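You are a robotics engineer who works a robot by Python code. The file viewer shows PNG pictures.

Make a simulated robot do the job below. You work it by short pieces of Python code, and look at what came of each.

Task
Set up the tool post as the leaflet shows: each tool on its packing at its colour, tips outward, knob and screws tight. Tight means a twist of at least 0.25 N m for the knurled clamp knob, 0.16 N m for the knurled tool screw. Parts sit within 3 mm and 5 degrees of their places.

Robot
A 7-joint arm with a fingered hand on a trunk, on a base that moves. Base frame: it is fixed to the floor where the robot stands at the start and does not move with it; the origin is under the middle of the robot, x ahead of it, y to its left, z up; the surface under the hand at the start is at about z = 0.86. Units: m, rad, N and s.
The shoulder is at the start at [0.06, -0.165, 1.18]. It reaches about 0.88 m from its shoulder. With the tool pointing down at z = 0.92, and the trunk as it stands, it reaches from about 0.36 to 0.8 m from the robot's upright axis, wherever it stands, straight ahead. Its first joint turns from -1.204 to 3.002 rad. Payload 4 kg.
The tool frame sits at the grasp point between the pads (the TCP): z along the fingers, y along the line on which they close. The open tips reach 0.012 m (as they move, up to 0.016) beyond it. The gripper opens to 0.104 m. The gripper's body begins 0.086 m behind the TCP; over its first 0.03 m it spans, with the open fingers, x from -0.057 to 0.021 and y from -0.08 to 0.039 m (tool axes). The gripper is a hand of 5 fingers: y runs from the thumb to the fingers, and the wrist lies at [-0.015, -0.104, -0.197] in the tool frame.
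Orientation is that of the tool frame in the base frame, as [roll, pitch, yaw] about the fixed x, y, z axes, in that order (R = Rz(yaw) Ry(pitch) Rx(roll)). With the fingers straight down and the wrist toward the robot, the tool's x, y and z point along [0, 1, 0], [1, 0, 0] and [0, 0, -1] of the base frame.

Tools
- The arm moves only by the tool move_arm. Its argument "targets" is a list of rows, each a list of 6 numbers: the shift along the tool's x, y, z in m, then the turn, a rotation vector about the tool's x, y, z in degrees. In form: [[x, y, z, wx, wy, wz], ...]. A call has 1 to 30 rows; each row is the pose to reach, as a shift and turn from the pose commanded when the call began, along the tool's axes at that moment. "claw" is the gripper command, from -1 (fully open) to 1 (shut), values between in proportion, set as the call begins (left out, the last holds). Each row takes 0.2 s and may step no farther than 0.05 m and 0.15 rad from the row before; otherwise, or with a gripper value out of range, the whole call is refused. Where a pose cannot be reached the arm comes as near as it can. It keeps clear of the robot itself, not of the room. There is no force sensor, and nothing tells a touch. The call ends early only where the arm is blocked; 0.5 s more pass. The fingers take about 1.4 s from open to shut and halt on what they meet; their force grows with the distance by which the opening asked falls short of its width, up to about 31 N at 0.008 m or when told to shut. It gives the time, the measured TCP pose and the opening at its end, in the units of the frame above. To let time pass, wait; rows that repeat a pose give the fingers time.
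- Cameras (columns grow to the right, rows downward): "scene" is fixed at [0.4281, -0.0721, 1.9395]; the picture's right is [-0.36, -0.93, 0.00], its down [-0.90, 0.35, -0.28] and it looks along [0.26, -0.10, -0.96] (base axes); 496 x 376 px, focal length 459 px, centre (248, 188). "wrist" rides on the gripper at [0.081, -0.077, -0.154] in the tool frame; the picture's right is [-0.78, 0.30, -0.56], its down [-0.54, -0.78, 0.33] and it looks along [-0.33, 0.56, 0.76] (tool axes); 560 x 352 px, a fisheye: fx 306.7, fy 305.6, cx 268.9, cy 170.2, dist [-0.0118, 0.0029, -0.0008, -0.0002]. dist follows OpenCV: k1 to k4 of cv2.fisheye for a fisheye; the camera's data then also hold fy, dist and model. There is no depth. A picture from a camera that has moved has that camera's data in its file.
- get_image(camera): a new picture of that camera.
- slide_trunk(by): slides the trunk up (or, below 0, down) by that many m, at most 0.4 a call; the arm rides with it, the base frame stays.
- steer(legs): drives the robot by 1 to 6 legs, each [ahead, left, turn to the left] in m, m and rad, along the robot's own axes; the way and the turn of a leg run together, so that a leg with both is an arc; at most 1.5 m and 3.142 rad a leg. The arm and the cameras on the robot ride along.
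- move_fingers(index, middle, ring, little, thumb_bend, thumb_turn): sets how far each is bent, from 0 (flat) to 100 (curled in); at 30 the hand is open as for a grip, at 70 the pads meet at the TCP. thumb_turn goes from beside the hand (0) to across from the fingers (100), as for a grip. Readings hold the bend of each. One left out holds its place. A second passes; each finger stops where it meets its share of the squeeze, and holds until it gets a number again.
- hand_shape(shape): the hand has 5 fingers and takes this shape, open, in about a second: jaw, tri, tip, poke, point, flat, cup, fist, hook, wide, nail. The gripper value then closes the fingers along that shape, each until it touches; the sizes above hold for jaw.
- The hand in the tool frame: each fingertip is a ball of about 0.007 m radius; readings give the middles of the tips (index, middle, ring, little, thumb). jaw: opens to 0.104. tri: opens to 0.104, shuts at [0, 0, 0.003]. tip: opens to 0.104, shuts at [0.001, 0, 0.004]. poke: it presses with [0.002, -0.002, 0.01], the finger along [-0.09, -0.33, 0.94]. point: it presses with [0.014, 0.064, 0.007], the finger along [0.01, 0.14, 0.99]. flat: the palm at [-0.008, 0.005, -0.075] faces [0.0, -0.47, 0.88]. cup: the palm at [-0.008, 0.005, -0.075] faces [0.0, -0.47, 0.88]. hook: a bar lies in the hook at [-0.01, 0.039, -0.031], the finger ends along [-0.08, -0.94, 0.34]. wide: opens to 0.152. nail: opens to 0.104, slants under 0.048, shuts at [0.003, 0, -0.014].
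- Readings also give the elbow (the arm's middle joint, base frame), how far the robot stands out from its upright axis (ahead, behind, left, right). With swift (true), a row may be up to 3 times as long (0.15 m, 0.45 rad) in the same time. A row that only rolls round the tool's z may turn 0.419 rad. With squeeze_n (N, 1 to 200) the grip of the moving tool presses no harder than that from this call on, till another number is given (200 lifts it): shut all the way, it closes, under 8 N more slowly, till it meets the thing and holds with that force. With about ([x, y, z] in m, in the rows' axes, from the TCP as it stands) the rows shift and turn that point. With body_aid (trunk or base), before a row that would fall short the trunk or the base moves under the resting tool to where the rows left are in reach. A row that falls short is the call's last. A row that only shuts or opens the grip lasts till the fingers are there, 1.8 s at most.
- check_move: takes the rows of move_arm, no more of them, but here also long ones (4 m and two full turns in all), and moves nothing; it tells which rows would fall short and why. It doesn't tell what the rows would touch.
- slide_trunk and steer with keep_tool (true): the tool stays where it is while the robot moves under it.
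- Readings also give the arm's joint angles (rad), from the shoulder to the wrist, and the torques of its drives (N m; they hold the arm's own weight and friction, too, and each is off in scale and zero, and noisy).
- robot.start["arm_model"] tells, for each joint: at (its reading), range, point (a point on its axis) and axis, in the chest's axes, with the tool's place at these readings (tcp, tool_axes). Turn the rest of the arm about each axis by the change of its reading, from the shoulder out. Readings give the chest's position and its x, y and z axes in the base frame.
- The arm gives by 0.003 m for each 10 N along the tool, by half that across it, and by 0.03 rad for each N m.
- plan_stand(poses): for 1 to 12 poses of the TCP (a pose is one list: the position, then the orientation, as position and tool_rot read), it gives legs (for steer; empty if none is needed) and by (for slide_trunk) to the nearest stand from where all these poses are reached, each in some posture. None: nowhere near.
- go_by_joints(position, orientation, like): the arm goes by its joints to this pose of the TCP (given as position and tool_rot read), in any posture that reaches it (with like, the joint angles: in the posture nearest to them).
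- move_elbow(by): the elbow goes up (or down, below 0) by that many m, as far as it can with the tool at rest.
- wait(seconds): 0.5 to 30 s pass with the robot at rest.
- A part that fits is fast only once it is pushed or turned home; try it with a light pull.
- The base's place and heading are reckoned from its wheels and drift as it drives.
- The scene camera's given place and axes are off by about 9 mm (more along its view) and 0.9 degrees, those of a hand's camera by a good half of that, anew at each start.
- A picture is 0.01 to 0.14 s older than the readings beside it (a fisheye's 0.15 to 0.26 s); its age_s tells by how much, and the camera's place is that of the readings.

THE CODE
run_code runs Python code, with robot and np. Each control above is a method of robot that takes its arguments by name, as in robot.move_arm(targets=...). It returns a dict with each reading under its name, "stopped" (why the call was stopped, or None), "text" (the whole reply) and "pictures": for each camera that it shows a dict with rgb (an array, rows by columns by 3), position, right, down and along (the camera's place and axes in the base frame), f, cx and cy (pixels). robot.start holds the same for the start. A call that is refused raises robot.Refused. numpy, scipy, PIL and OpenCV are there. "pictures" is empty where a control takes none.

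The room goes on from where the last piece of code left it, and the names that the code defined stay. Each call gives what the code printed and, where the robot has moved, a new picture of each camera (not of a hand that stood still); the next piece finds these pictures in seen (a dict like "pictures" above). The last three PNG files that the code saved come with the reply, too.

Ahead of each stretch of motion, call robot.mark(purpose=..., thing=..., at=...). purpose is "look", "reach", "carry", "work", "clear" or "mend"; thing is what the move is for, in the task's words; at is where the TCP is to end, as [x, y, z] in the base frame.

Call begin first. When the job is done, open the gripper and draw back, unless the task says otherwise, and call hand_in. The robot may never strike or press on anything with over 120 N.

Request:
begin()

```text
The code runs in /workdir/runs/start0.
t: 0.0
position: [0.365, -0.3711, 1.1505]
tool_rot: [3.141, -0.002, 1.571]
width: 0.1037
shape: jaw
bend: [30.0, 30.0, 30.0, 30.0, 30.0, 97.0]
fingertips: [[0.0066, 0.0569, 0.0029], [-0.0107, 0.0592, 0.0041], [-0.0286, 0.0591, 0.0003], [-0.0428, 0.057, -0.0195], [0.0005, -0.0591, 0.0022]]
joint angles: [0.721, 2.19, -0.463, 2.182, 1.95, -0.96, 0.316]
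joint torques: [2.43, 6.55, 5.89, -4.2, -0.12, 1.05, -0.14]
elbow: [-0.0513, -0.4479, 1.3356]
trunk travel left (down, up): [-0.675, 0.235]
robot x, y, heading: [-0.002, 0.0001, -0.002]
stands out: [0.443, 0.24, 0.24, 0.527]
chest position: [0.0004, -0.0044, 1.1802]
chest axes: [[1.0, 0.0, -0.0004], [0.0, 1.0, 0.0037], [0.0004, -0.0037, 1.0]]
at 0 s; pictures: scene, wrist
```

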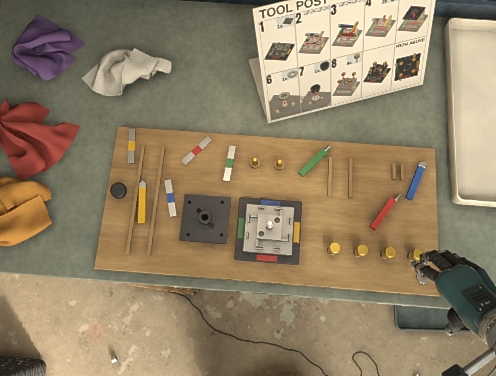

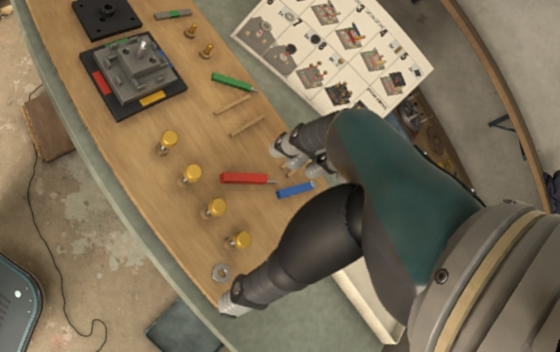

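```python
from PIL import Image
import cv2
print(robot.start.keys())
print(robot.start['arm_model'])
for k,p in robot.start['pictures'].items():
    print(k,{a:b for a,b in p.items() if a!='rgb'})
def up(img,box,s,name):
    im=Image.fromarray(img).crop(box)
    im=im.resize((im.width*s,im.height*s),Image.LANCZOS); im.save(name)
S=robot.start['pictures']['scene']['rgb']
up(S,(240,0,440,130),7,'a.png')
up(S,(90,115,270,285),7,'b.png')
up(S,(260,115,450,300),7,'c.png')
```

```text
dict_keys(['stopped', 'text', 't', 'position', 'tool_rot', 'width', 'shape', 'bend', 'fingertips', 'joint angles', 'joint torques', 'elbow', 'trunk travel left (down, up)', 'robot x, y, heading', 'stands out', 'chest position', 'chest axes', 'pictures', 'arm_model'])
{'at': [0.72012, 2.18986, -0.46164, 2.18149, 1.94988, -0.96028, 0.31643], 'range': [[-1.15192, 2.96706], [-0.40143, 2.56563], [-2.56563, 2.56563], [0.03491, 2.51327], [-2.86234, 2.86234], [-2.00713, 2.00713], [-3.00197, 3.00197]], 'point': [[0.0595, -0.0907, 0.0003], [0.0595, -0.1607, 0.0005], [0.0205, -0.2436, 0.0453], [-0.0524, -0.4422, 0.1562], [0.0508, -0.4323, 0.168], [0.2612, -0.3768, 0.1701], [0.2943, -0.377, 0.1262]], 'axis': [[0.0, -1.0, 0.0037], [-0.7515, -0.0024, -0.6598], [-0.3828, -0.8129, 0.439], [-0.1463, 0.5225, 0.84], [0.9668, 0.2553, 0.0096], [0.2487, -0.9491, 0.1933], [0.6022, -0.0048, -0.7983]], 'slides': [False, False, False, False, False, False, False], 'tcp': [0.3657, -0.363, -0.0272], 'tool_axes': [[-0.0002, 1.0, -0.0062], [1.0, 0.0002, 0.0005], [0.0005, -0.0062, -1.0]]}
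scene {'position': array([ 0.4281, -0.0721,  1.9395]), 'right': array([-0.3599, -0.933 ,  0.    ]), 'down': array([-0.8966,  0.3459, -0.2766]), 'along': array([ 0.258 , -0.0995, -0.961 ]), 'f': 459.0, 'cx': 248.0, 'cy': 188.0, 'age_s': 0.041}
wrist {'position': array([ 0.2892, -0.29  ,  1.3048]), 'right': array([ 0.2958, -0.7769,  0.5559]), 'down': array([-0.777 , -0.5342, -0.3331]), 'along': array([ 0.5557, -0.3333, -0.7616]), 'f': 306.7, 'cx': 268.9, 'cy': 170.2, 'fy': 305.6, 'dist': array([-0.0118,  0.0029, -0.0008, -0.0002]), 'model': 'fisheye', 'age_s': 0.152}
at 0 s; pictures: a.png, b.png, c.png
```

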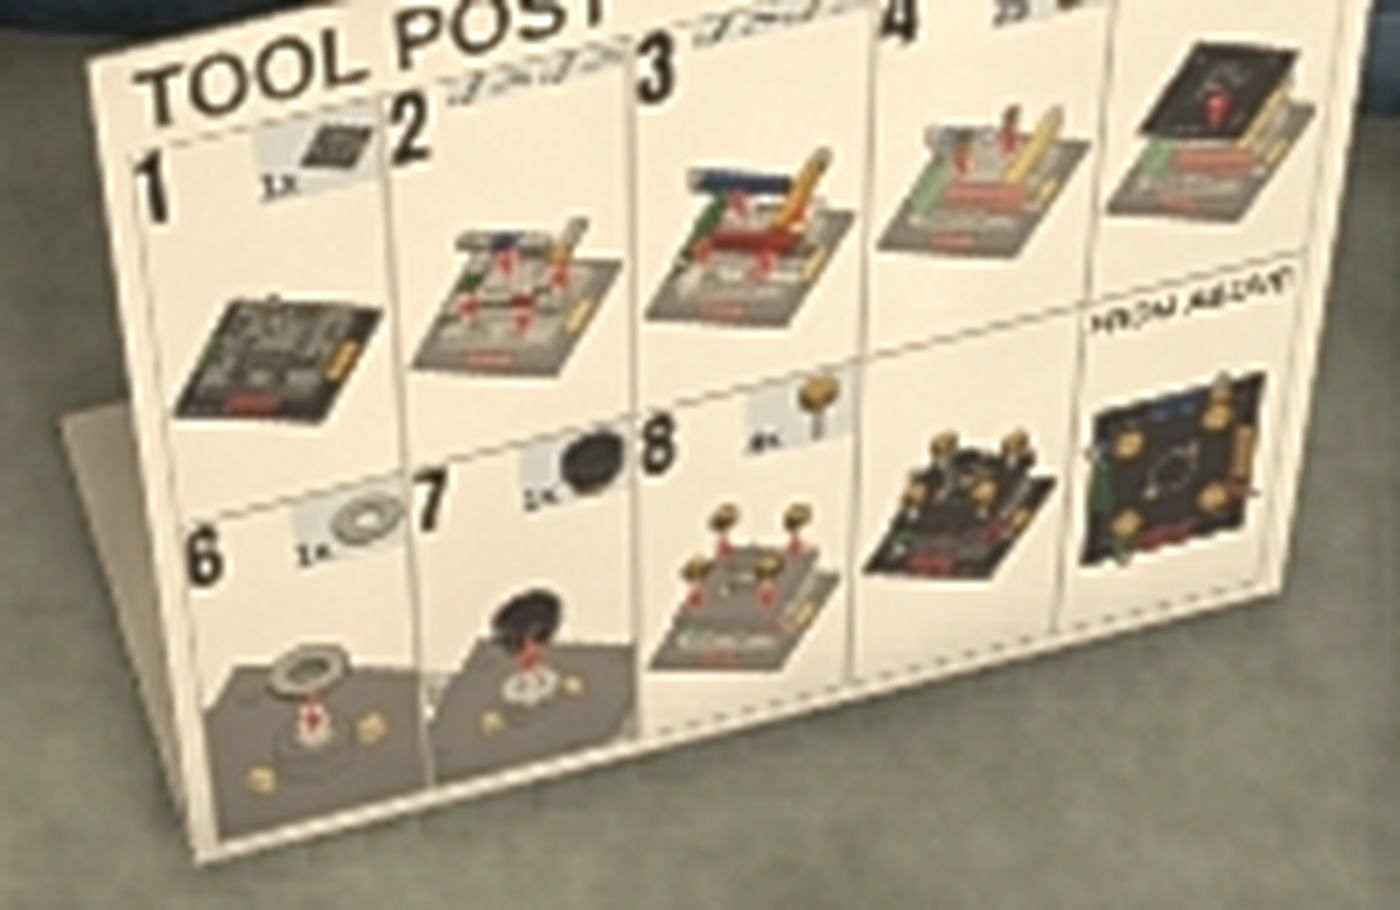

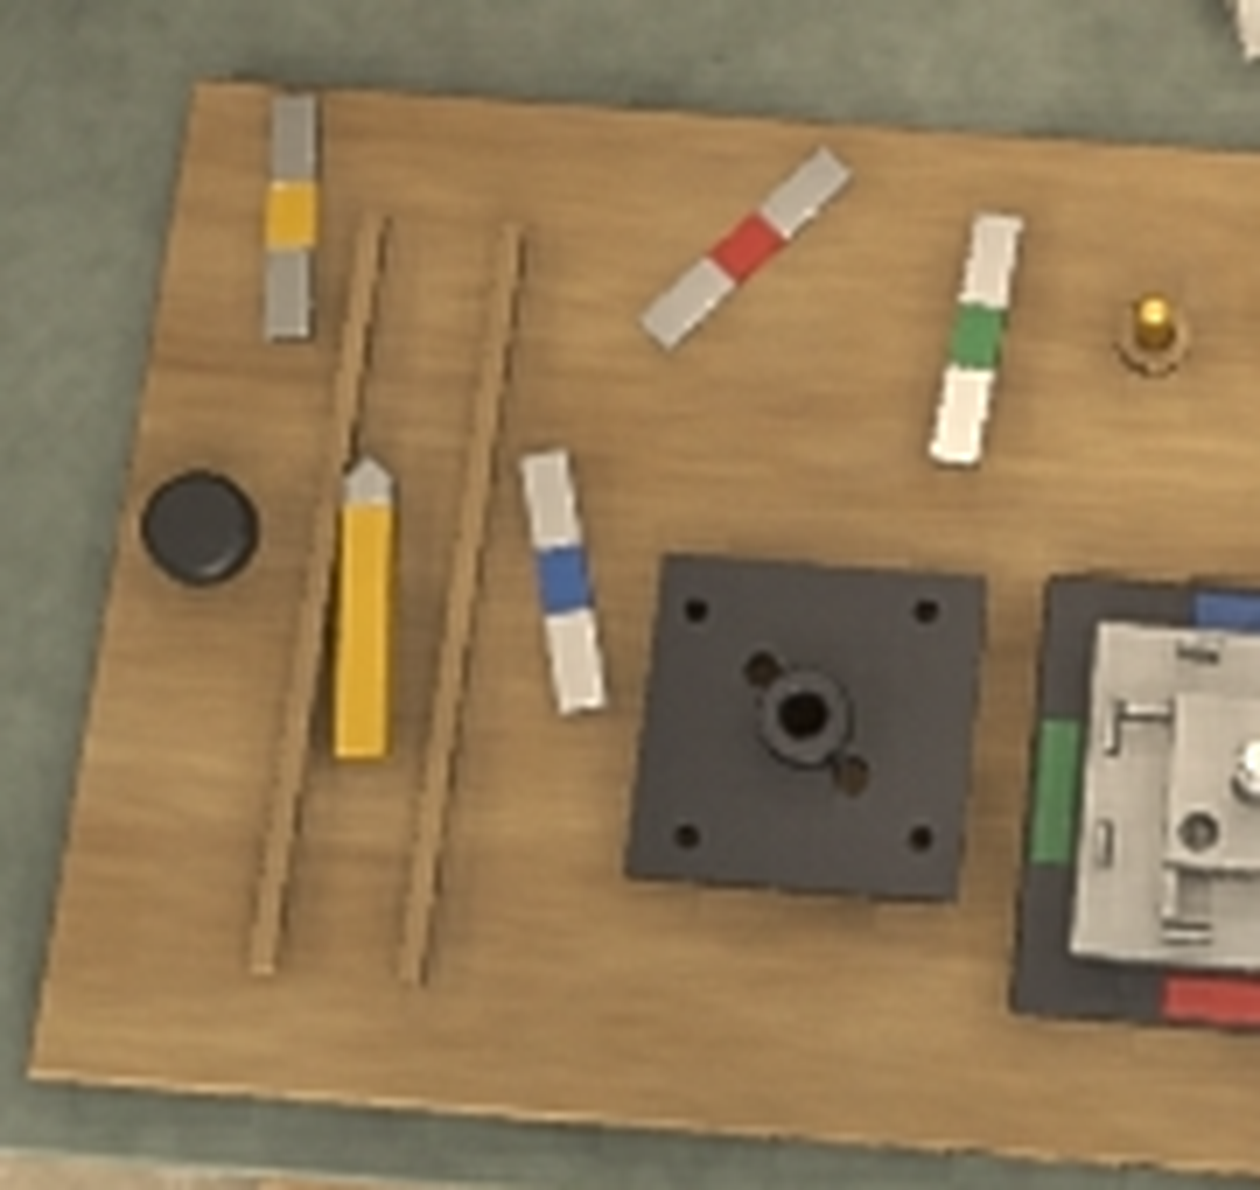

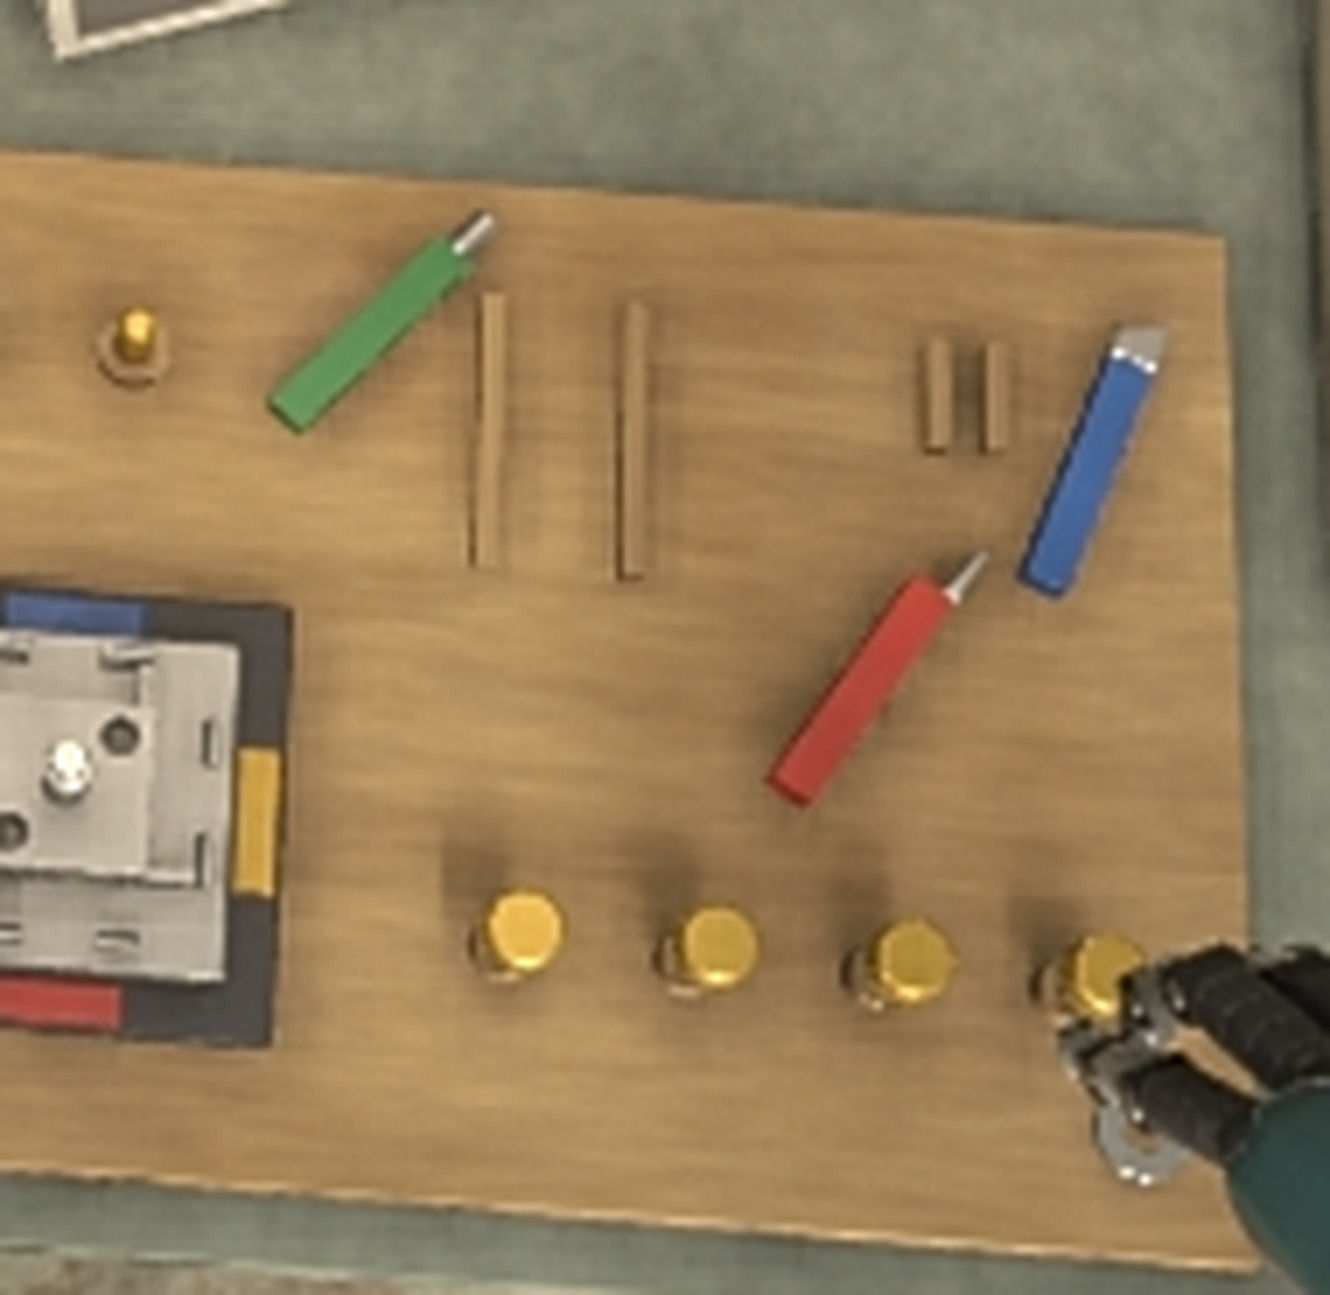

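```python
def avg(cam,n=8):
    ims=[];p=None
    for i in range(n):
        r=robot.get_image(camera=cam)
        p=r['pictures'][cam]; ims.append(p['rgb'].astype(float))
    p=dict(p); 
    print('std',np.std(ims,axis=0).mean())
    p['rgb']=np.clip(np.mean(ims,axis=0),0,255).astype(np.uint8); p['f32']=np.mean(ims,axis=0)
    return p
S0=avg('scene');W0=avg('wrist')
up(W0['rgb'],(225,0,445,135),6,'a.png')
up(W0['rgb'],(60,0,260,130),7,'b.png')
up(S0['rgb'],(228,190,312,272),14,'c.png')
```

```text
std 0.7308112830424819
std 5.056478595360554
at 0 s; pictures: a.png, b.png, c.png
```

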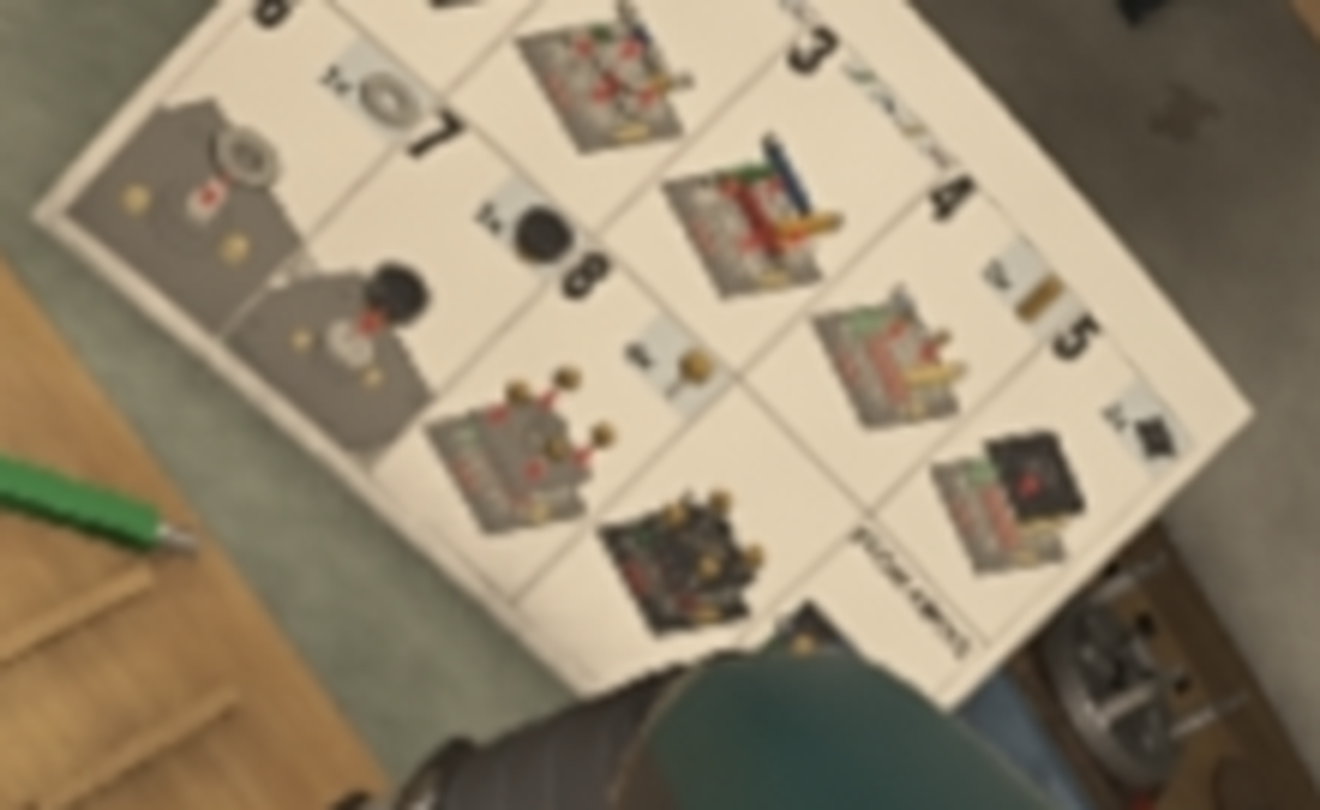

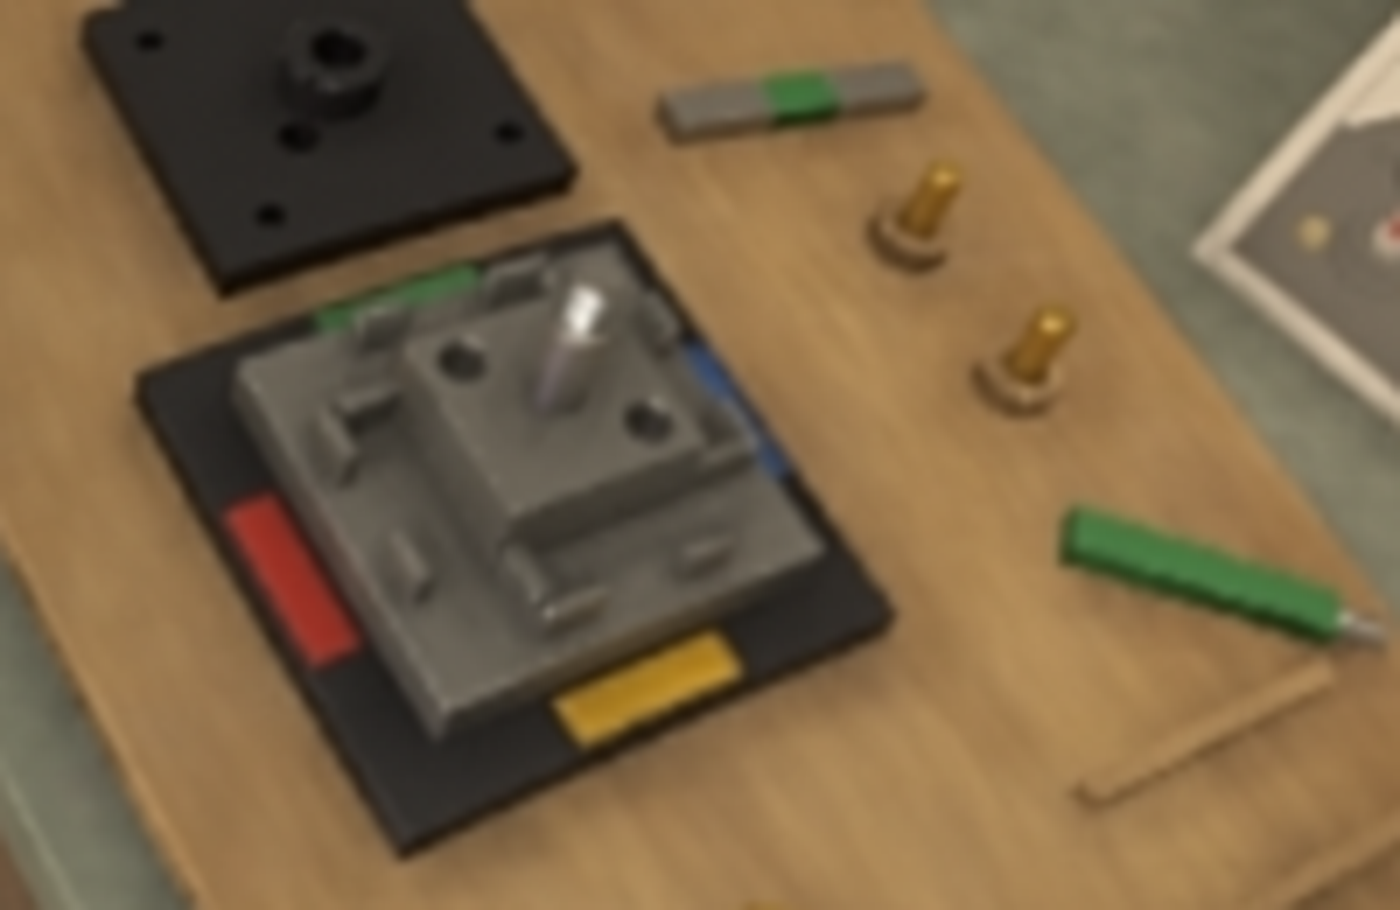

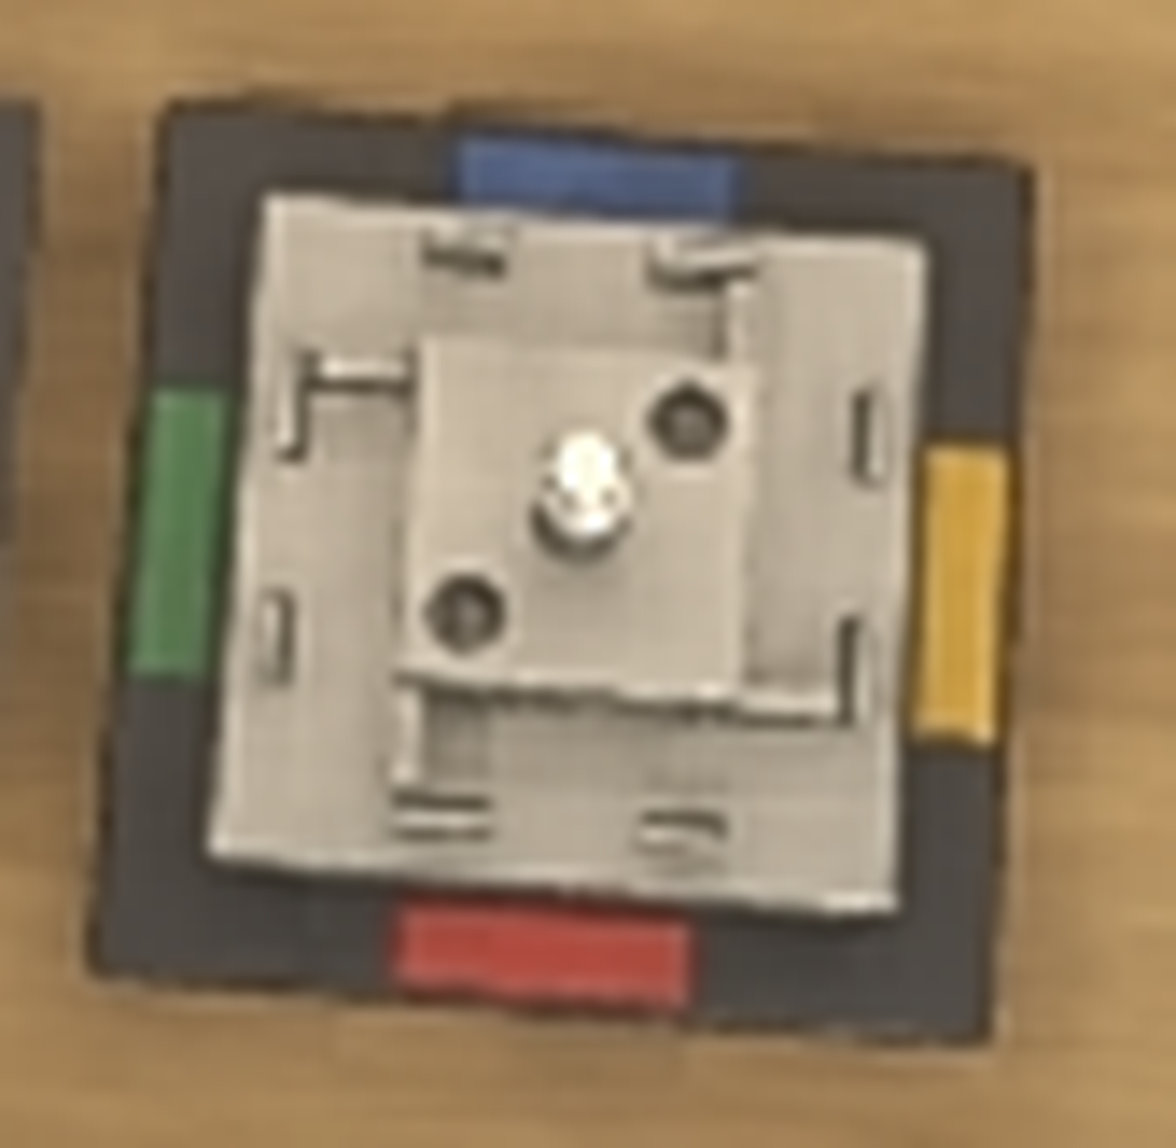

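```python
from scipy.spatial.transform import Rotation as Rot
from PIL import ImageDraw
np.set_printoptions(precision=4,suppress=True,linewidth=160)
def camR(p): return np.array([p['right'],p['down'],p['along']]).T
def project(p,P):
    P=np.asarray(P,float); q=(P-p['position'])@camR(p)
    if p.get('model')=='fisheye':
        r=np.hypot(q[...,0],q[...,1])+1e-12; th=np.arctan2(r,q[...,2]); k=p['dist']
        td=th*(1+k[0]*th**2+k[1]*th**4+k[2]*th**6+k[3]*th**8)
        return np.stack([p['cx']+p['f']*td*q[...,0]/r,p['cy']+p['fy']*td*q[...,1]/r],-1)
    return np.stack([p['cx']+p['f']*q[...,0]/q[...,2],p['cy']+p['f']*q[...,1]/q[...,2]],-1)
def ray(p,u,v):
    if p.get('model')=='fisheye':
        x=(u-p['cx'])/p['f'];y=(v-p['cy'])/p['fy'];td=np.hypot(x,y)+1e-12;k=p['dist'];th=td
        for i in range(10): th=td/(1+k[0]*th**2+k[1]*th**4+k[2]*th**6+k[3]*th**8)
        d=np.array([np.sin(th)*x/td,np.sin(th)*y/td,np.cos(th)])
    else:
        d=np.array([(u-p['cx'])/p['f'],(v-p['cy'])/p['f'],1.]); d/=np.linalg.norm(d)
    d=camR(p)@d
    return d/np.linalg.norm(d)
def onz(p,u,v,z):
    d=ray(p,u,v); return p['position']+d*(z-p['position'][2])/d[2]
def tri(obs):
    A=np.zeros((3,3));b=np.zeros(3)
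    for p,u,v in obs:
        d=ray(p,u,v);M=np.eye(3)-np.outer(d,d);A+=M;b+=M@p['position']
    X=np.linalg.solve(A,b)
    return X,[project(p,X)-np.array([u,v]) for p,u,v in obs]
def ortho(p,c,half,z,res,name=None,grid=0.01,yaw=0,marks=()):
    # up = +x (rotated by yaw), left=+y
    hx,hy=half if hasattr(half,'__len__') else (half,half)
    nx=int(2*hx/res);ny=int(2*hy/res)
    a=hx-(np.arange(nx)+.5)*res; b=hy-(np.arange(ny)+.5)*res
    A,B=np.meshgrid(a,b,indexing='ij'); cs,sn=np.cos(yaw),np.sin(yaw)
    P=np.stack([c[0]+A*cs-B*sn,c[1]+A*sn+B*cs,np.full_like(A,z)],-1)
    uv=project(p,P).astype(np.float32)
    im=cv2.remap(p['rgb'],uv[...,0]-PO,uv[...,1]-PO,cv2.INTER_CUBIC)
    I=Image.fromarray(im)
    if name is None: return I
    d=ImageDraw.Draw(I,'RGBA')
    if grid:
        o=(0,0) if yaw else c
        for x in np.arange(np.ceil((o[0]-hx)/grid)*grid,o[0]+hx,grid):
            r=(o[0]+hx-x)/res; d.line([(0,r),(I.width,r)],fill=(0,255,255,60)); d.text((2,r),'%.3f'%x,fill=(255,255,255))
        for y in np.arange(np.ceil((o[1]-hy)/grid)*grid,o[1]+hy,grid):
            r=(o[1]+hy-y)/res; d.line([(r,0),(r,I.height)],fill=(0,255,255,60)); d.text((r,2),'%.3f'%y,fill=(255,255,255))
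    I.save(name); return I
PO=0.5
ortho(S0,(0.58,-0.07),(0.29,0.45),0.86,0.0006,'a.png',grid=0.05)
ortho(W0,(0.58,-0.07),(0.29,0.45),0.86,0.0006,'b.png',grid=0.05)
```

```text
at 0 s; pictures: a.png, b.png
```

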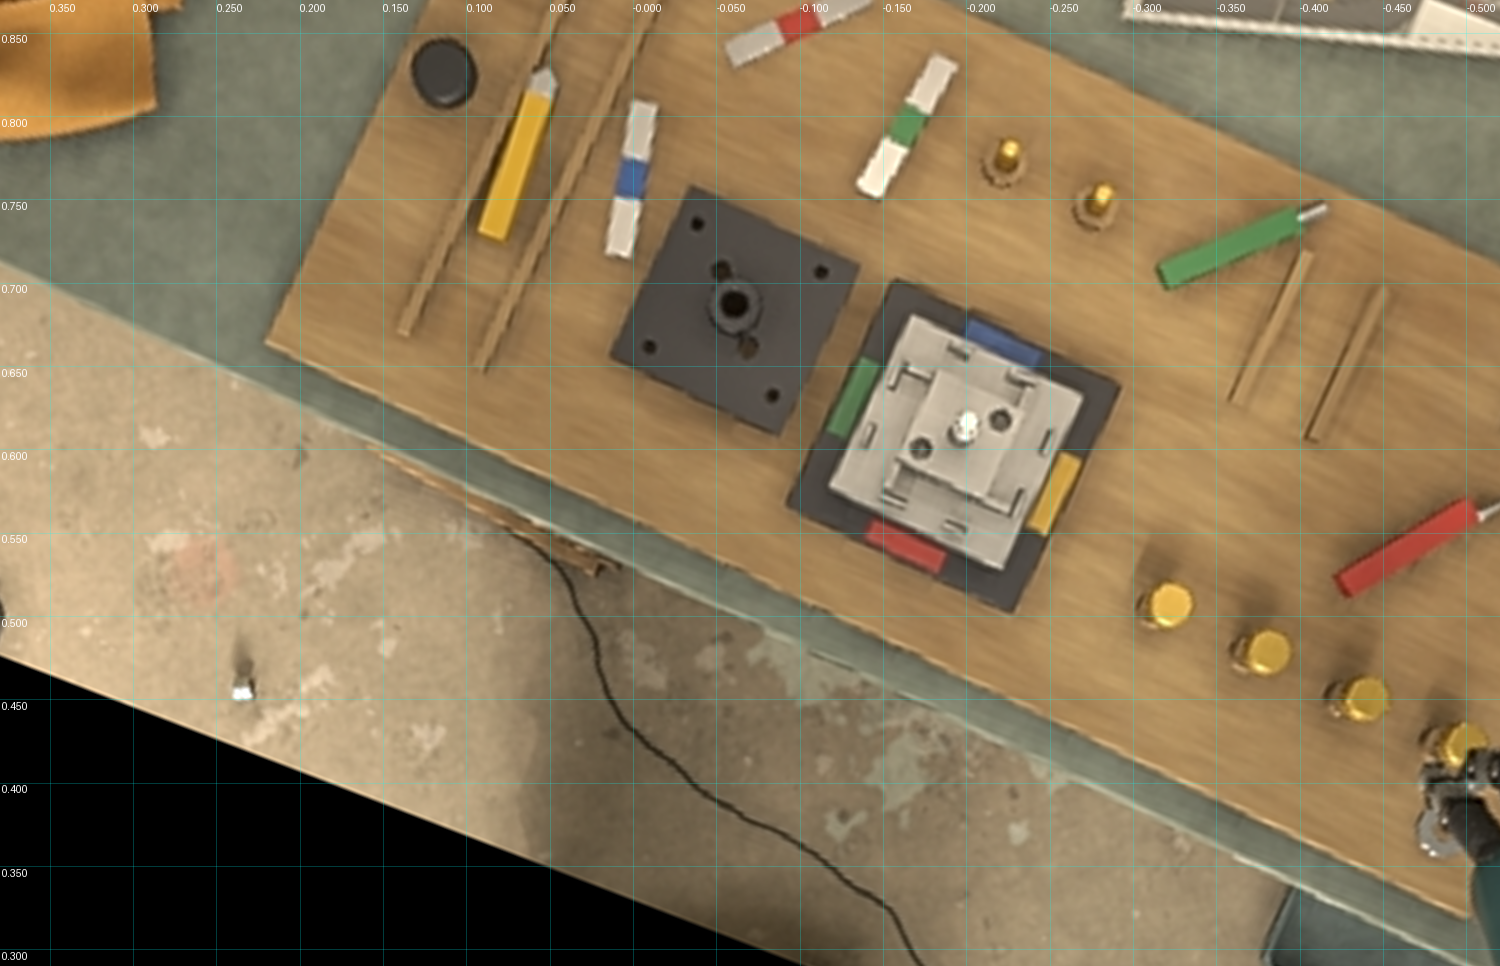

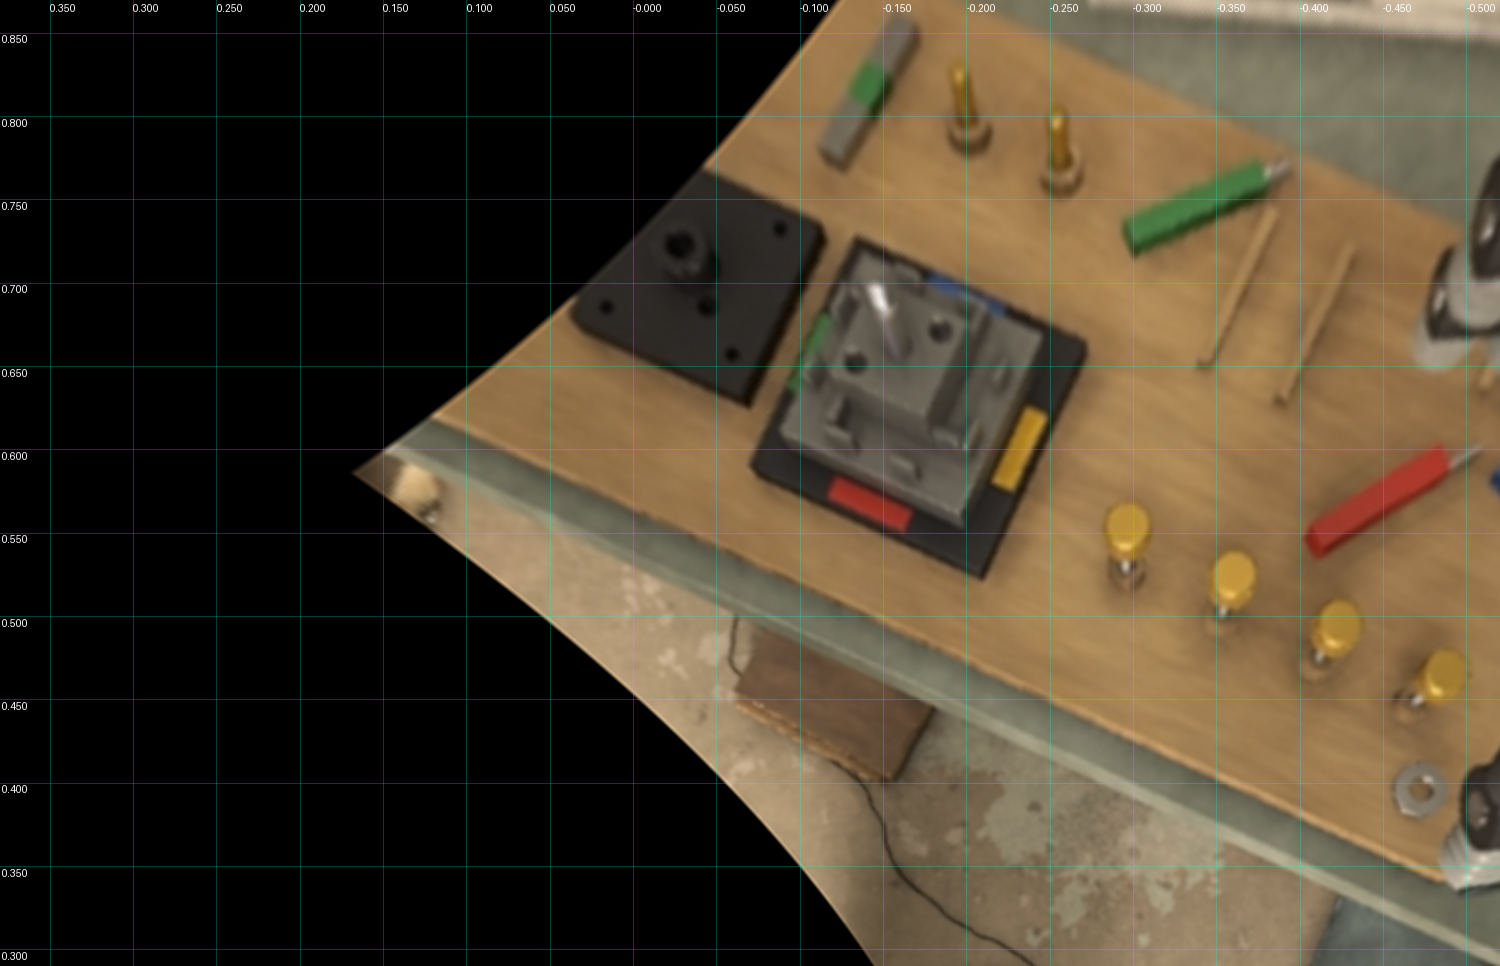

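```python
from scipy.optimize import least_squares
AM=robot.start['arm_model']
Q0=np.array(AM['at']);RNG=np.array(AM['range']);PT=np.array(AM['point']);AX=np.array(AM['axis']);AX/=np.linalg.norm(AX,axis=1)[:,None]
TCP0=np.array(AM['tcp']);RT0=Rot.from_matrix(np.array(AM['tool_axes']).T).as_matrix()
def rv(v): return Rot.from_rotvec(v).as_matrix()
def rodr(a,t):
    K=np.array([[0,-a[2],a[1]],[a[2],0,-a[0]],[-a[1],a[0],0]]); return np.eye(3)+np.sin(t)*K+(1-np.cos(t))*K@K
def fk(q,jac=False):
    R=np.eye(3);t=np.zeros(3);ps=[];ax=[]
    for i in range(7):
        ps.append(R@PT[i]+t);ax.append(R@AX[i])
        Ri=rodr(AX[i],q[i]-Q0[i]); t=t+R@(PT[i]-Ri@PT[i]); R=R@Ri
    p=R@TCP0+t;Rt=R@RT0
    if jac:
        J=np.array([np.r_[np.cross(ax[i],p-ps[i]),ax[i]] for i in range(7)]).T
        return p,Rt,J,np.array(ps)
    return p,Rt
RD=np.array([[0,1,0],[1,0,0],[0,0,-1.]]).T
def Rz(d): return rodr(np.array([0,0,1.]),np.radians(d))
def Rpsi(d): return Rz(d)@RD
def ik(p,R,q,it=40):
    q=q.copy();mid=RNG.mean(1);hw=(RNG[:,1]-RNG[:,0])/2
    for k in range(it):
        pp,RR,J,ps=fk(q,True)
        e=np.r_[p-pp,0.3*Rot.from_matrix(R@RR.T).as_rotvec()];J=J.copy();J[3:]*=0.3
        Ji=J.T@np.linalg.inv(J@J.T+1e-4*np.eye(6))
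        g=-((q-mid)/hw)**5*0.15*(k<it-6)
        dq=Ji@e+(np.eye(7)-Ji@J)@g
        dq*=min(1,0.3/np.abs(dq).max())
        q=np.clip(q+dq,RNG[:,0]+.03,RNG[:,1]-.03)
    pp,RR,J,ps=fk(q,True)
    return q,np.linalg.norm(p-pp)+0.3*Rot.from_matrix(R@RR.T).magnitude(),ps
def yawrange(pc):
    q,e,ps=ik(pc,Rpsi(20),Q0,60)
    if e>2e-3: return None
    out=[]
    for s in(-1,1):
        qq=q;a=20
        while abs(a)<300:
            q2,e,ps=ik(pc,Rpsi(a+10*s),qq,14)
            if e>2e-3: break
            qq=q2;a+=10*s
        out.append(a)
    return out
for dz in(-0.29,-0.2):
  print('dz',dz)
  for x in(0.4,0.5,0.6,0.7):
    print(x,[ (y,yawrange(np.array([x,y,dz]))) for y in(0.3,0.15,0,-0.15,-0.3,-0.45)])
for n,(u,v) in dict(yp=(131.5,146),rp=(196.5,150.5),gp=(230,163.5),bp=(170.5,198),yt=(142,204),gt=(313,162),rt=(383,213),bt=(415,183),knob=(118.5,190.5),wash=(423,277),post=(269,227),plate=(205,218)).items():
    print(n,onz(S0,u,v,0.865))
```

```text
dz -0.29
0.4 [(0.3, None), (0.15, None), (0, None), (-0.15, [-30, 250]), (-0.3, [-70, 210]), (-0.45, [-120, 180])]
0.5 [(0.3, None), (0.15, None), (0, None), (-0.15, [-30, 50]), (-0.3, [-70, 200]), (-0.45, [-110, 120])]
0.6 [(0.3, None), (0.15, None), (0, None), (-0.15, [20, 30]), (-0.3, [10, 20]), (-0.45, [-140, 70])]
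0.7 [(0.3, None), (0.15, None), (0, None), (-0.15, None), (-0.3, None), (-0.45, [-90, 20])]
dz -0.2
0.4 [(0.3, None), (0.15, None), (0, None), (-0.15, None), (-0.3, [-50, 150]), (-0.45, [-90, 120])]
0.5 [(0.3, None), (0.15, None), (0, None), (-0.15, [-40, 100]), (-0.3, [-60, 140]), (-0.45, [-90, 100])]
0.6 [(0.3, None), (0.15, None), (0, None), (-0.15, [-20, 50]), (-0.3, [-80, 50]), (-0.45, [-110, 70])]
0.7 [(0.3, None), (0.15, None), (0, None), (-0.15, None), (-0.3, None), (-0.45, None)]
yp [0.9235 0.0492 0.865 ]
rp [ 0.8536 -0.0985  0.865 ]
gp [ 0.7914 -0.1645  0.865 ]
bp [0.7606 0.0008 0.865 ]
yt [0.7711 0.0696 0.865 ]
gt [ 0.7211 -0.3576  0.865 ]
rt [ 0.5418 -0.463   0.865 ]
bt [ 0.5816 -0.5687  0.865 ]
knob [0.824  0.1128 0.865 ]
wash [ 0.3719 -0.4832  0.865 ]
post [ 0.6086 -0.1952  0.865 ]
plate [ 0.6839 -0.0606  0.865 ]
at 0 s; pictures: none, as the robot has not moved
```

```python
def ik(p,R,q,it=40,mg=.03):
    q=q.copy();mid=RNG.mean(1);hw=(RNG[:,1]-RNG[:,0])/2
    lo=RNG[:,0]+mg;hi=RNG[:,1]-mg
    for k in range(it):
        pp,RR,J,ps=fk(q,True)
        e=np.r_[p-pp,0.3*Rot.from_matrix(R@RR.T).as_rotvec()];J=J.copy();J[3:]*=0.3
        if np.linalg.norm(e)<2e-4 and k>2: break
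        g=-((q-mid)/hw)**5*0.1*(k<3)
        act=np.ones(7)
        for _ in range(3):
            Ja=J*act
            Ji=Ja.T@np.linalg.inv(Ja@Ja.T+(1e-4+0.05*e@e)*np.eye(6))
            dq=Ji@e+(np.eye(7)-Ji@Ja)@(g*act)
            bad=((q<=lo+1e-6)&(dq<0))|((q>=hi-1e-6)&(dq>0))
            if not bad.any(): break
            act[bad]=0
        dq*=min(1,0.3/(np.abs(dq).max()+1e-12))
        q=np.clip(q+dq,lo,hi)
    pp,RR,J,ps=fk(q,True)
    return q,np.linalg.norm(p-pp)+0.3*Rot.from_matrix(R@RR.T).magnitude(),ps
def ikpath(p0,a0,p1,a1,q,n=12):
    for t in np.linspace(0,1,n+1)[1:]:
        q,e,ps=ik(p0+(p1-p0)*t,Rpsi(a0+(a1-a0)*t),q,25)
    return q,e,ps
def yawrange(pc,a0=30):
    q,e,ps=ikpath(TCP0,0,pc,a0,Q0)
    if e>2e-3: return None
    out=[]
    for s in(-1,1):
        qq=q;a=a0
        while abs(a)<300:
            q2,e,ps=ik(pc,Rpsi(a+10*s),qq,25)
            if e>2e-3: break
            qq=q2;a+=10*s
        out.append(a)
    return out
for dz in(-0.29,-0.15):
  print('dz',dz)
  for x in(0.4,0.5,0.6,0.7):
    print(x,[ (y,yawrange(np.array([x,y,dz]))) for y in(0.3,0.15,0,-0.15,-0.3,-0.45)])
r=robot.check_move(targets=[[0.2,0.15,0.22,0,0,0],[0.2,0.15,0.22,0,0,-90],[0.2,0.15,0.22,0,0,-170]])
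print(r['text'])
r=robot.check_move(targets=[[0.2,0.15,0.22,0,0,0],[0.2,0.15,0.22,0,0,45],[0.2,0.15,0.22,0,0,90],[0.2,0.15,0.22,0,0,135]])
print(r['text']);print(r.keys())
```

```text
dz -0.29
0.4 [(0.3, None), (0.15, None), (0, None), (-0.15, [-80, 250]), (-0.3, [-110, 210]), (-0.45, [-150, 180])]
0.5 [(0.3, None), (0.15, None), (0, None), (-0.15, [-30, 110]), (-0.3, [-130, 200]), (-0.45, [-170, 160])]
0.6 [(0.3, None), (0.15, None), (0, None), (-0.15, [0, 50]), (-0.3, [-170, 130]), (-0.45, [-140, 70])]
0.7 [(0.3, None), (0.15, None), (0, None), (-0.15, None), (-0.3, None), (-0.45, None)]
dz -0.15
0.4 [(0.3, None), (0.15, None), (0, [10, 130]), (-0.15, [20, 240]), (-0.3, [-120, 210]), (-0.45, [-130, 150])]
0.5 [(0.3, None), (0.15, None), (0, [20, 90]), (-0.15, [-70, 150]), (-0.3, [-140, 190]), (-0.45, [-170, 130])]
0.6 [(0.3, None), (0.15, None), (0, None), (-0.15, [-40, 90]), (-0.3, [-100, 90]), (-0.45, [-120, 50])]
0.7 [(0.3, None), (0.15, None), (0, None), (-0.15, None), (-0.3, [-40, 40]), (-0.45, None)]
every row is in reach
fingertips at the last pose, as now bent (base frame): [[0.458, -0.166, 0.927], [0.46, -0.149, 0.926], [0.463, -0.132, 0.93], [0.468, -0.118, 0.949], [0.574, -0.18, 0.928]]
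would fall short: row 4 (row 4: joint 3, 7 at its end (1 is at the shoulder); short by 0.001 m and 0.052 rad; another posture of the arm reaches the last pose; with body_aid the robot looks for a place from which the rows are in reach)
fingertips at the last pose, as now bent (base frame): [[0.48, -0.215, 0.927], [0.467, -0.204, 0.926], [0.455, -0.192, 0.93], [0.446, -0.18, 0.949], [0.558, -0.128, 0.928]]
dict_keys(['stopped', 'text', 'would fall short', 'fingertips at the last pose, as now bent (base frame)', 'pictures'])
at 0 s; pictures: scene, wrist
```

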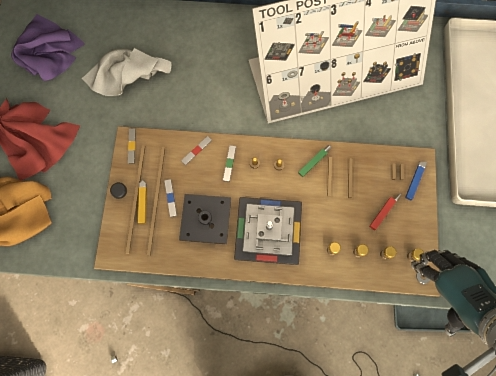

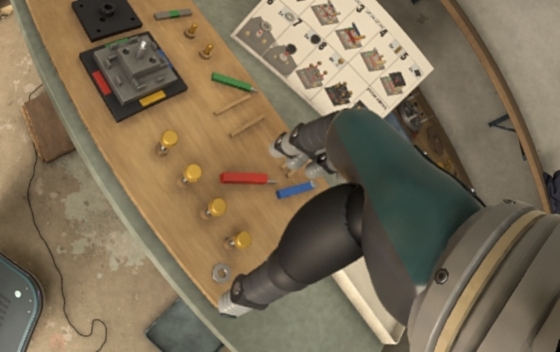

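```python
rng=np.random.default_rng(0)
def ikms(p,R,n=15):
    out=[]
    for i in range(n):
        q=rng.uniform(RNG[:,0],RNG[:,1])
        q,e,ps=ik(p,R,q,80)
        if e<2e-3: out.append((q,ps[3]))
    return out
for p in([0.5,0.0,-0.29],[0.5,0.15,-0.29],[0.6,-0.15,-0.29],[0.7,-0.15,-0.29]):
    print(p)
    for q,el in ikms(np.array(p),Rpsi(30))[:5]: print('  ',q.round(2),el.round(2))
print(np.linalg.norm(PT[3]-PT[1]),np.linalg.norm(PT[5]-PT[3]))
for j in range(7):
    q=Q0.copy();q[j]+=0.3;print(j,fk(q)[0]-TCP0)
```

```text
[0.5, 0.0, -0.29]
   [ 1.81  0.6  -2.16  2.03  0.83 -0.76  1.31] [ 0.34 -0.34  0.06]
   [ 1.01  0.67 -1.21  2.03 -2.39  1.26 -2.39] [ 0.3  -0.36 -0.14]
   [ 1.38  0.72 -1.64  2.03 -2.32  1.04 -2.16] [ 0.32 -0.37 -0.05]
   [ 0.51  0.3  -0.56  2.03  0.47 -1.61  0.25] [ 0.23 -0.25 -0.28]
   [ 1.69  0.65 -2.01  2.03  0.84 -0.85  1.2 ] [ 0.34 -0.35  0.03]
[0.5, 0.15, -0.29]
   [ 0.86  0.15 -1.06  1.79  0.46 -1.51  0.69] [ 0.32 -0.2  -0.21]
   [ 0.37 -0.37 -0.47  1.79 -0.14 -1.64 -0.05] [ 0.19 -0.03 -0.29]
   [ 2.16 -0.2  -2.53  1.79  0.86 -0.4   2.08] [ 0.34 -0.08  0.17]
   [ 1.11  0.25 -1.34  1.79 -2.5   1.36 -2.21] [ 0.36 -0.23 -0.14]
   [ 0.71  0.06 -0.9   1.79 -2.81  1.58 -2.62] [ 0.29 -0.17 -0.25]
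[0.6, -0.15, -0.29]
   [ 0.58  0.41 -0.24  1.68 -2.45  1.5   2.97] [ 0.25 -0.29 -0.25]
   [ 1.05  0.88 -1.12  1.68  1.12 -1.    0.23] [ 0.26 -0.41 -0.11]
   [ 1.54  0.91 -1.81  1.68 -1.85  0.69 -2.75] [ 0.28 -0.42 -0.01]
   [ 2.01  0.68 -2.54  1.68 -1.63  0.28 -2.6 ] [ 0.31 -0.37  0.1 ]
   [ 1.91  0.77 -2.36  1.68  1.44 -0.4   0.51] [ 0.3  -0.39  0.07]
[0.7, -0.15, -0.29]
   [ 0.96  0.49 -0.66  1.2  -2.19  1.19  2.97] [ 0.32 -0.31 -0.16]
   [ 1.87  0.47 -2.53  1.2  -0.67  0.34  2.8 ] [ 0.36 -0.3   0.08]
   [ 1.87 -0.25  2.53  1.2   1.69  0.8   1.51] [ 0.38 -0.09  0.08]
   [ 1.03 -0.35  0.84  1.2   2.82  1.49  2.09] [ 0.34 -0.06 -0.16]
   [ 0.83  0.    0.17  1.2   0.26 -1.5  -0.62] [ 0.32 -0.17 -0.21]
0.34059704931193985 0.32064829642460285
0 [-0.0053  0.0003  0.0918]
1 [-0.046  -0.0568  0.0526]
2 [0.0186 0.0443 0.0984]
3 [-0.0655  0.0883 -0.0663]
4 [-0.0152  0.0572  0.0049]
5 [0.0496 0.0209 0.0389]
6 [0.0048 0.0098 0.0035]
at 0 s; pictures: none, as the robot has not moved
```

```python
for n,uv in dict(bolt=(114,358),cable1=(186,298),cable2=(215,330),cable3=(300,350),cable4=(325,374),cable5=(360,352),mat1=(397,327),mat2=(445,327),box1=(155,288),box2=(197,293),bin=(45,365)).items(): print(n,onz(S0,*uv,0.0))
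for uv in [(42,300),(30,270),(0,255),(28,345)]: print('base',onz(W0,*uv,0.25),onz(W0,*uv,0.1))
for uv in [(0,272),(496,313)]: print('edge',onz(S0,*uv,0.85))
QN=np.array([1.05,0.88,-1.12,1.68,1.12,-1.,0.23])
PN=np.array([0.6,-0.15,-0.29])
def yawrange(pc,a0=30):
    q,e,ps=ikpath(PN,30,pc,a0,QN)
    if e>2e-3: return None
    out=[]
    for s in(-1,1):
        qq=q;a=a0
        while abs(a)<300:
            q2,e,ps=ik(pc,Rpsi(a+10*s),qq,25,mg=.08)
            if e>2e-3: break
            qq=q2;a+=10*s
        out.append(a)
    return out
for dz in(-0.29,-0.2):
  print('dz',dz)
  for x in(0.35,0.45,0.55,0.65,0.75):
    print(x,[ (y,yawrange(np.array([x,y,dz]))) for y in(0.3,0.15,0,-0.15,-0.3,-0.45,-0.6)])
```

```text
bolt [0.4846 0.4768 0.    ]
cable1 [0.6013 0.1345 0.    ]
cable2 [0.4401 0.0661 0.    ]
cable3 [ 0.2463 -0.2244  0.    ]
cable4 [ 0.1286 -0.2815  0.    ]
cable5 [ 0.1533 -0.4446  0.    ]
mat1 [ 0.1861 -0.6246  0.    ]
mat2 [ 0.1163 -0.8057  0.    ]
box1 [0.6856 0.2411 0.    ]
box2 [0.604  0.0856 0.    ]
bin [0.5578 0.739  0.    ]
base [ 0.1561 -0.1925  0.25  ] [ 0.1372 -0.1786  0.1   ]
base [ 0.22   -0.1146  0.25  ] [ 0.2101 -0.0897  0.1   ]
base [ 0.2014 -0.0005  0.25  ] [0.1889 0.0406 0.1   ]
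base [-0.0072 -0.2074  0.25  ] [-0.0494 -0.1956  0.1   ]
edge [0.7387 0.4318 0.85  ]
edge [ 0.2382 -0.6076  0.85  ]
dz -0.29
0.35 [(0.3, [10, 150]), (0.15, [-50, 270]), (0, None), (-0.15, None), (-0.3, [10, 220]), (-0.45, [-140, 180]), (-0.6, [-50, 130])]
0.45 [(0.3, [0, 130]), (0.15, [-80, 240]), (0, [-70, 240]), (-0.15, [-90, 230]), (-0.3, [-110, 200]), (-0.45, [-150, 170]), (-0.6, [-180, 70])]
0.55 [(0.3, [10, 100]), (0.15, [-70, 150]), (0, [-120, 210]), (-0.15, [-110, 200]), (-0.3, [-130, 180]), (-0.45, [-170, 100]), (-0.6, [-130, 30])]
0.65 [(0.3, None), (0.15, [-40, 90]), (0, [-100, 110]), (-0.15, [-130, 110]), (-0.3, [-130, 90]), (-0.45, [-110, 50]), (-0.6, None)]
0.75 [(0.3, None), (0.15, [10, 30]), (0, [-50, 60]), (-0.15, [-70, 50]), (-0.3, [-70, 30]), (-0.45, None), (-0.6, None)]
dz -0.2
0.35 [(0.3, [20, 160]), (0.15, [-60, 260]), (0, None), (-0.15, None), (-0.3, [20, 220]), (-0.45, [-170, 140]), (-0.6, [-210, 100])]
0.45 [(0.3, [0, 130]), (0.15, [-80, 230]), (0, [-100, 240]), (-0.15, [-100, 230]), (-0.3, [-120, 200]), (-0.45, [-150, 160]), (-0.6, [-170, 70])]
0.55 [(0.3, [10, 100]), (0.15, [-70, 160]), (0, [-120, 210]), (-0.15, [-130, 200]), (-0.3, [-140, 170]), (-0.45, [-160, 100]), (-0.6, [-130, 30])]
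0.65 [(0.3, [30, 30]), (0.15, [-50, 100]), (0, [-100, 120]), (-0.15, [-130, 120]), (-0.3, [-130, 90]), (-0.45, [-120, 50]), (-0.6, None)]
0.75 [(0.3, None), (0.15, [0, 40]), (0, [-50, 60]), (-0.15, [-70, 60]), (-0.3, [-80, 40]), (-0.45, None), (-0.6, None)]
at 0 s; pictures: none, as the robot has not moved
```

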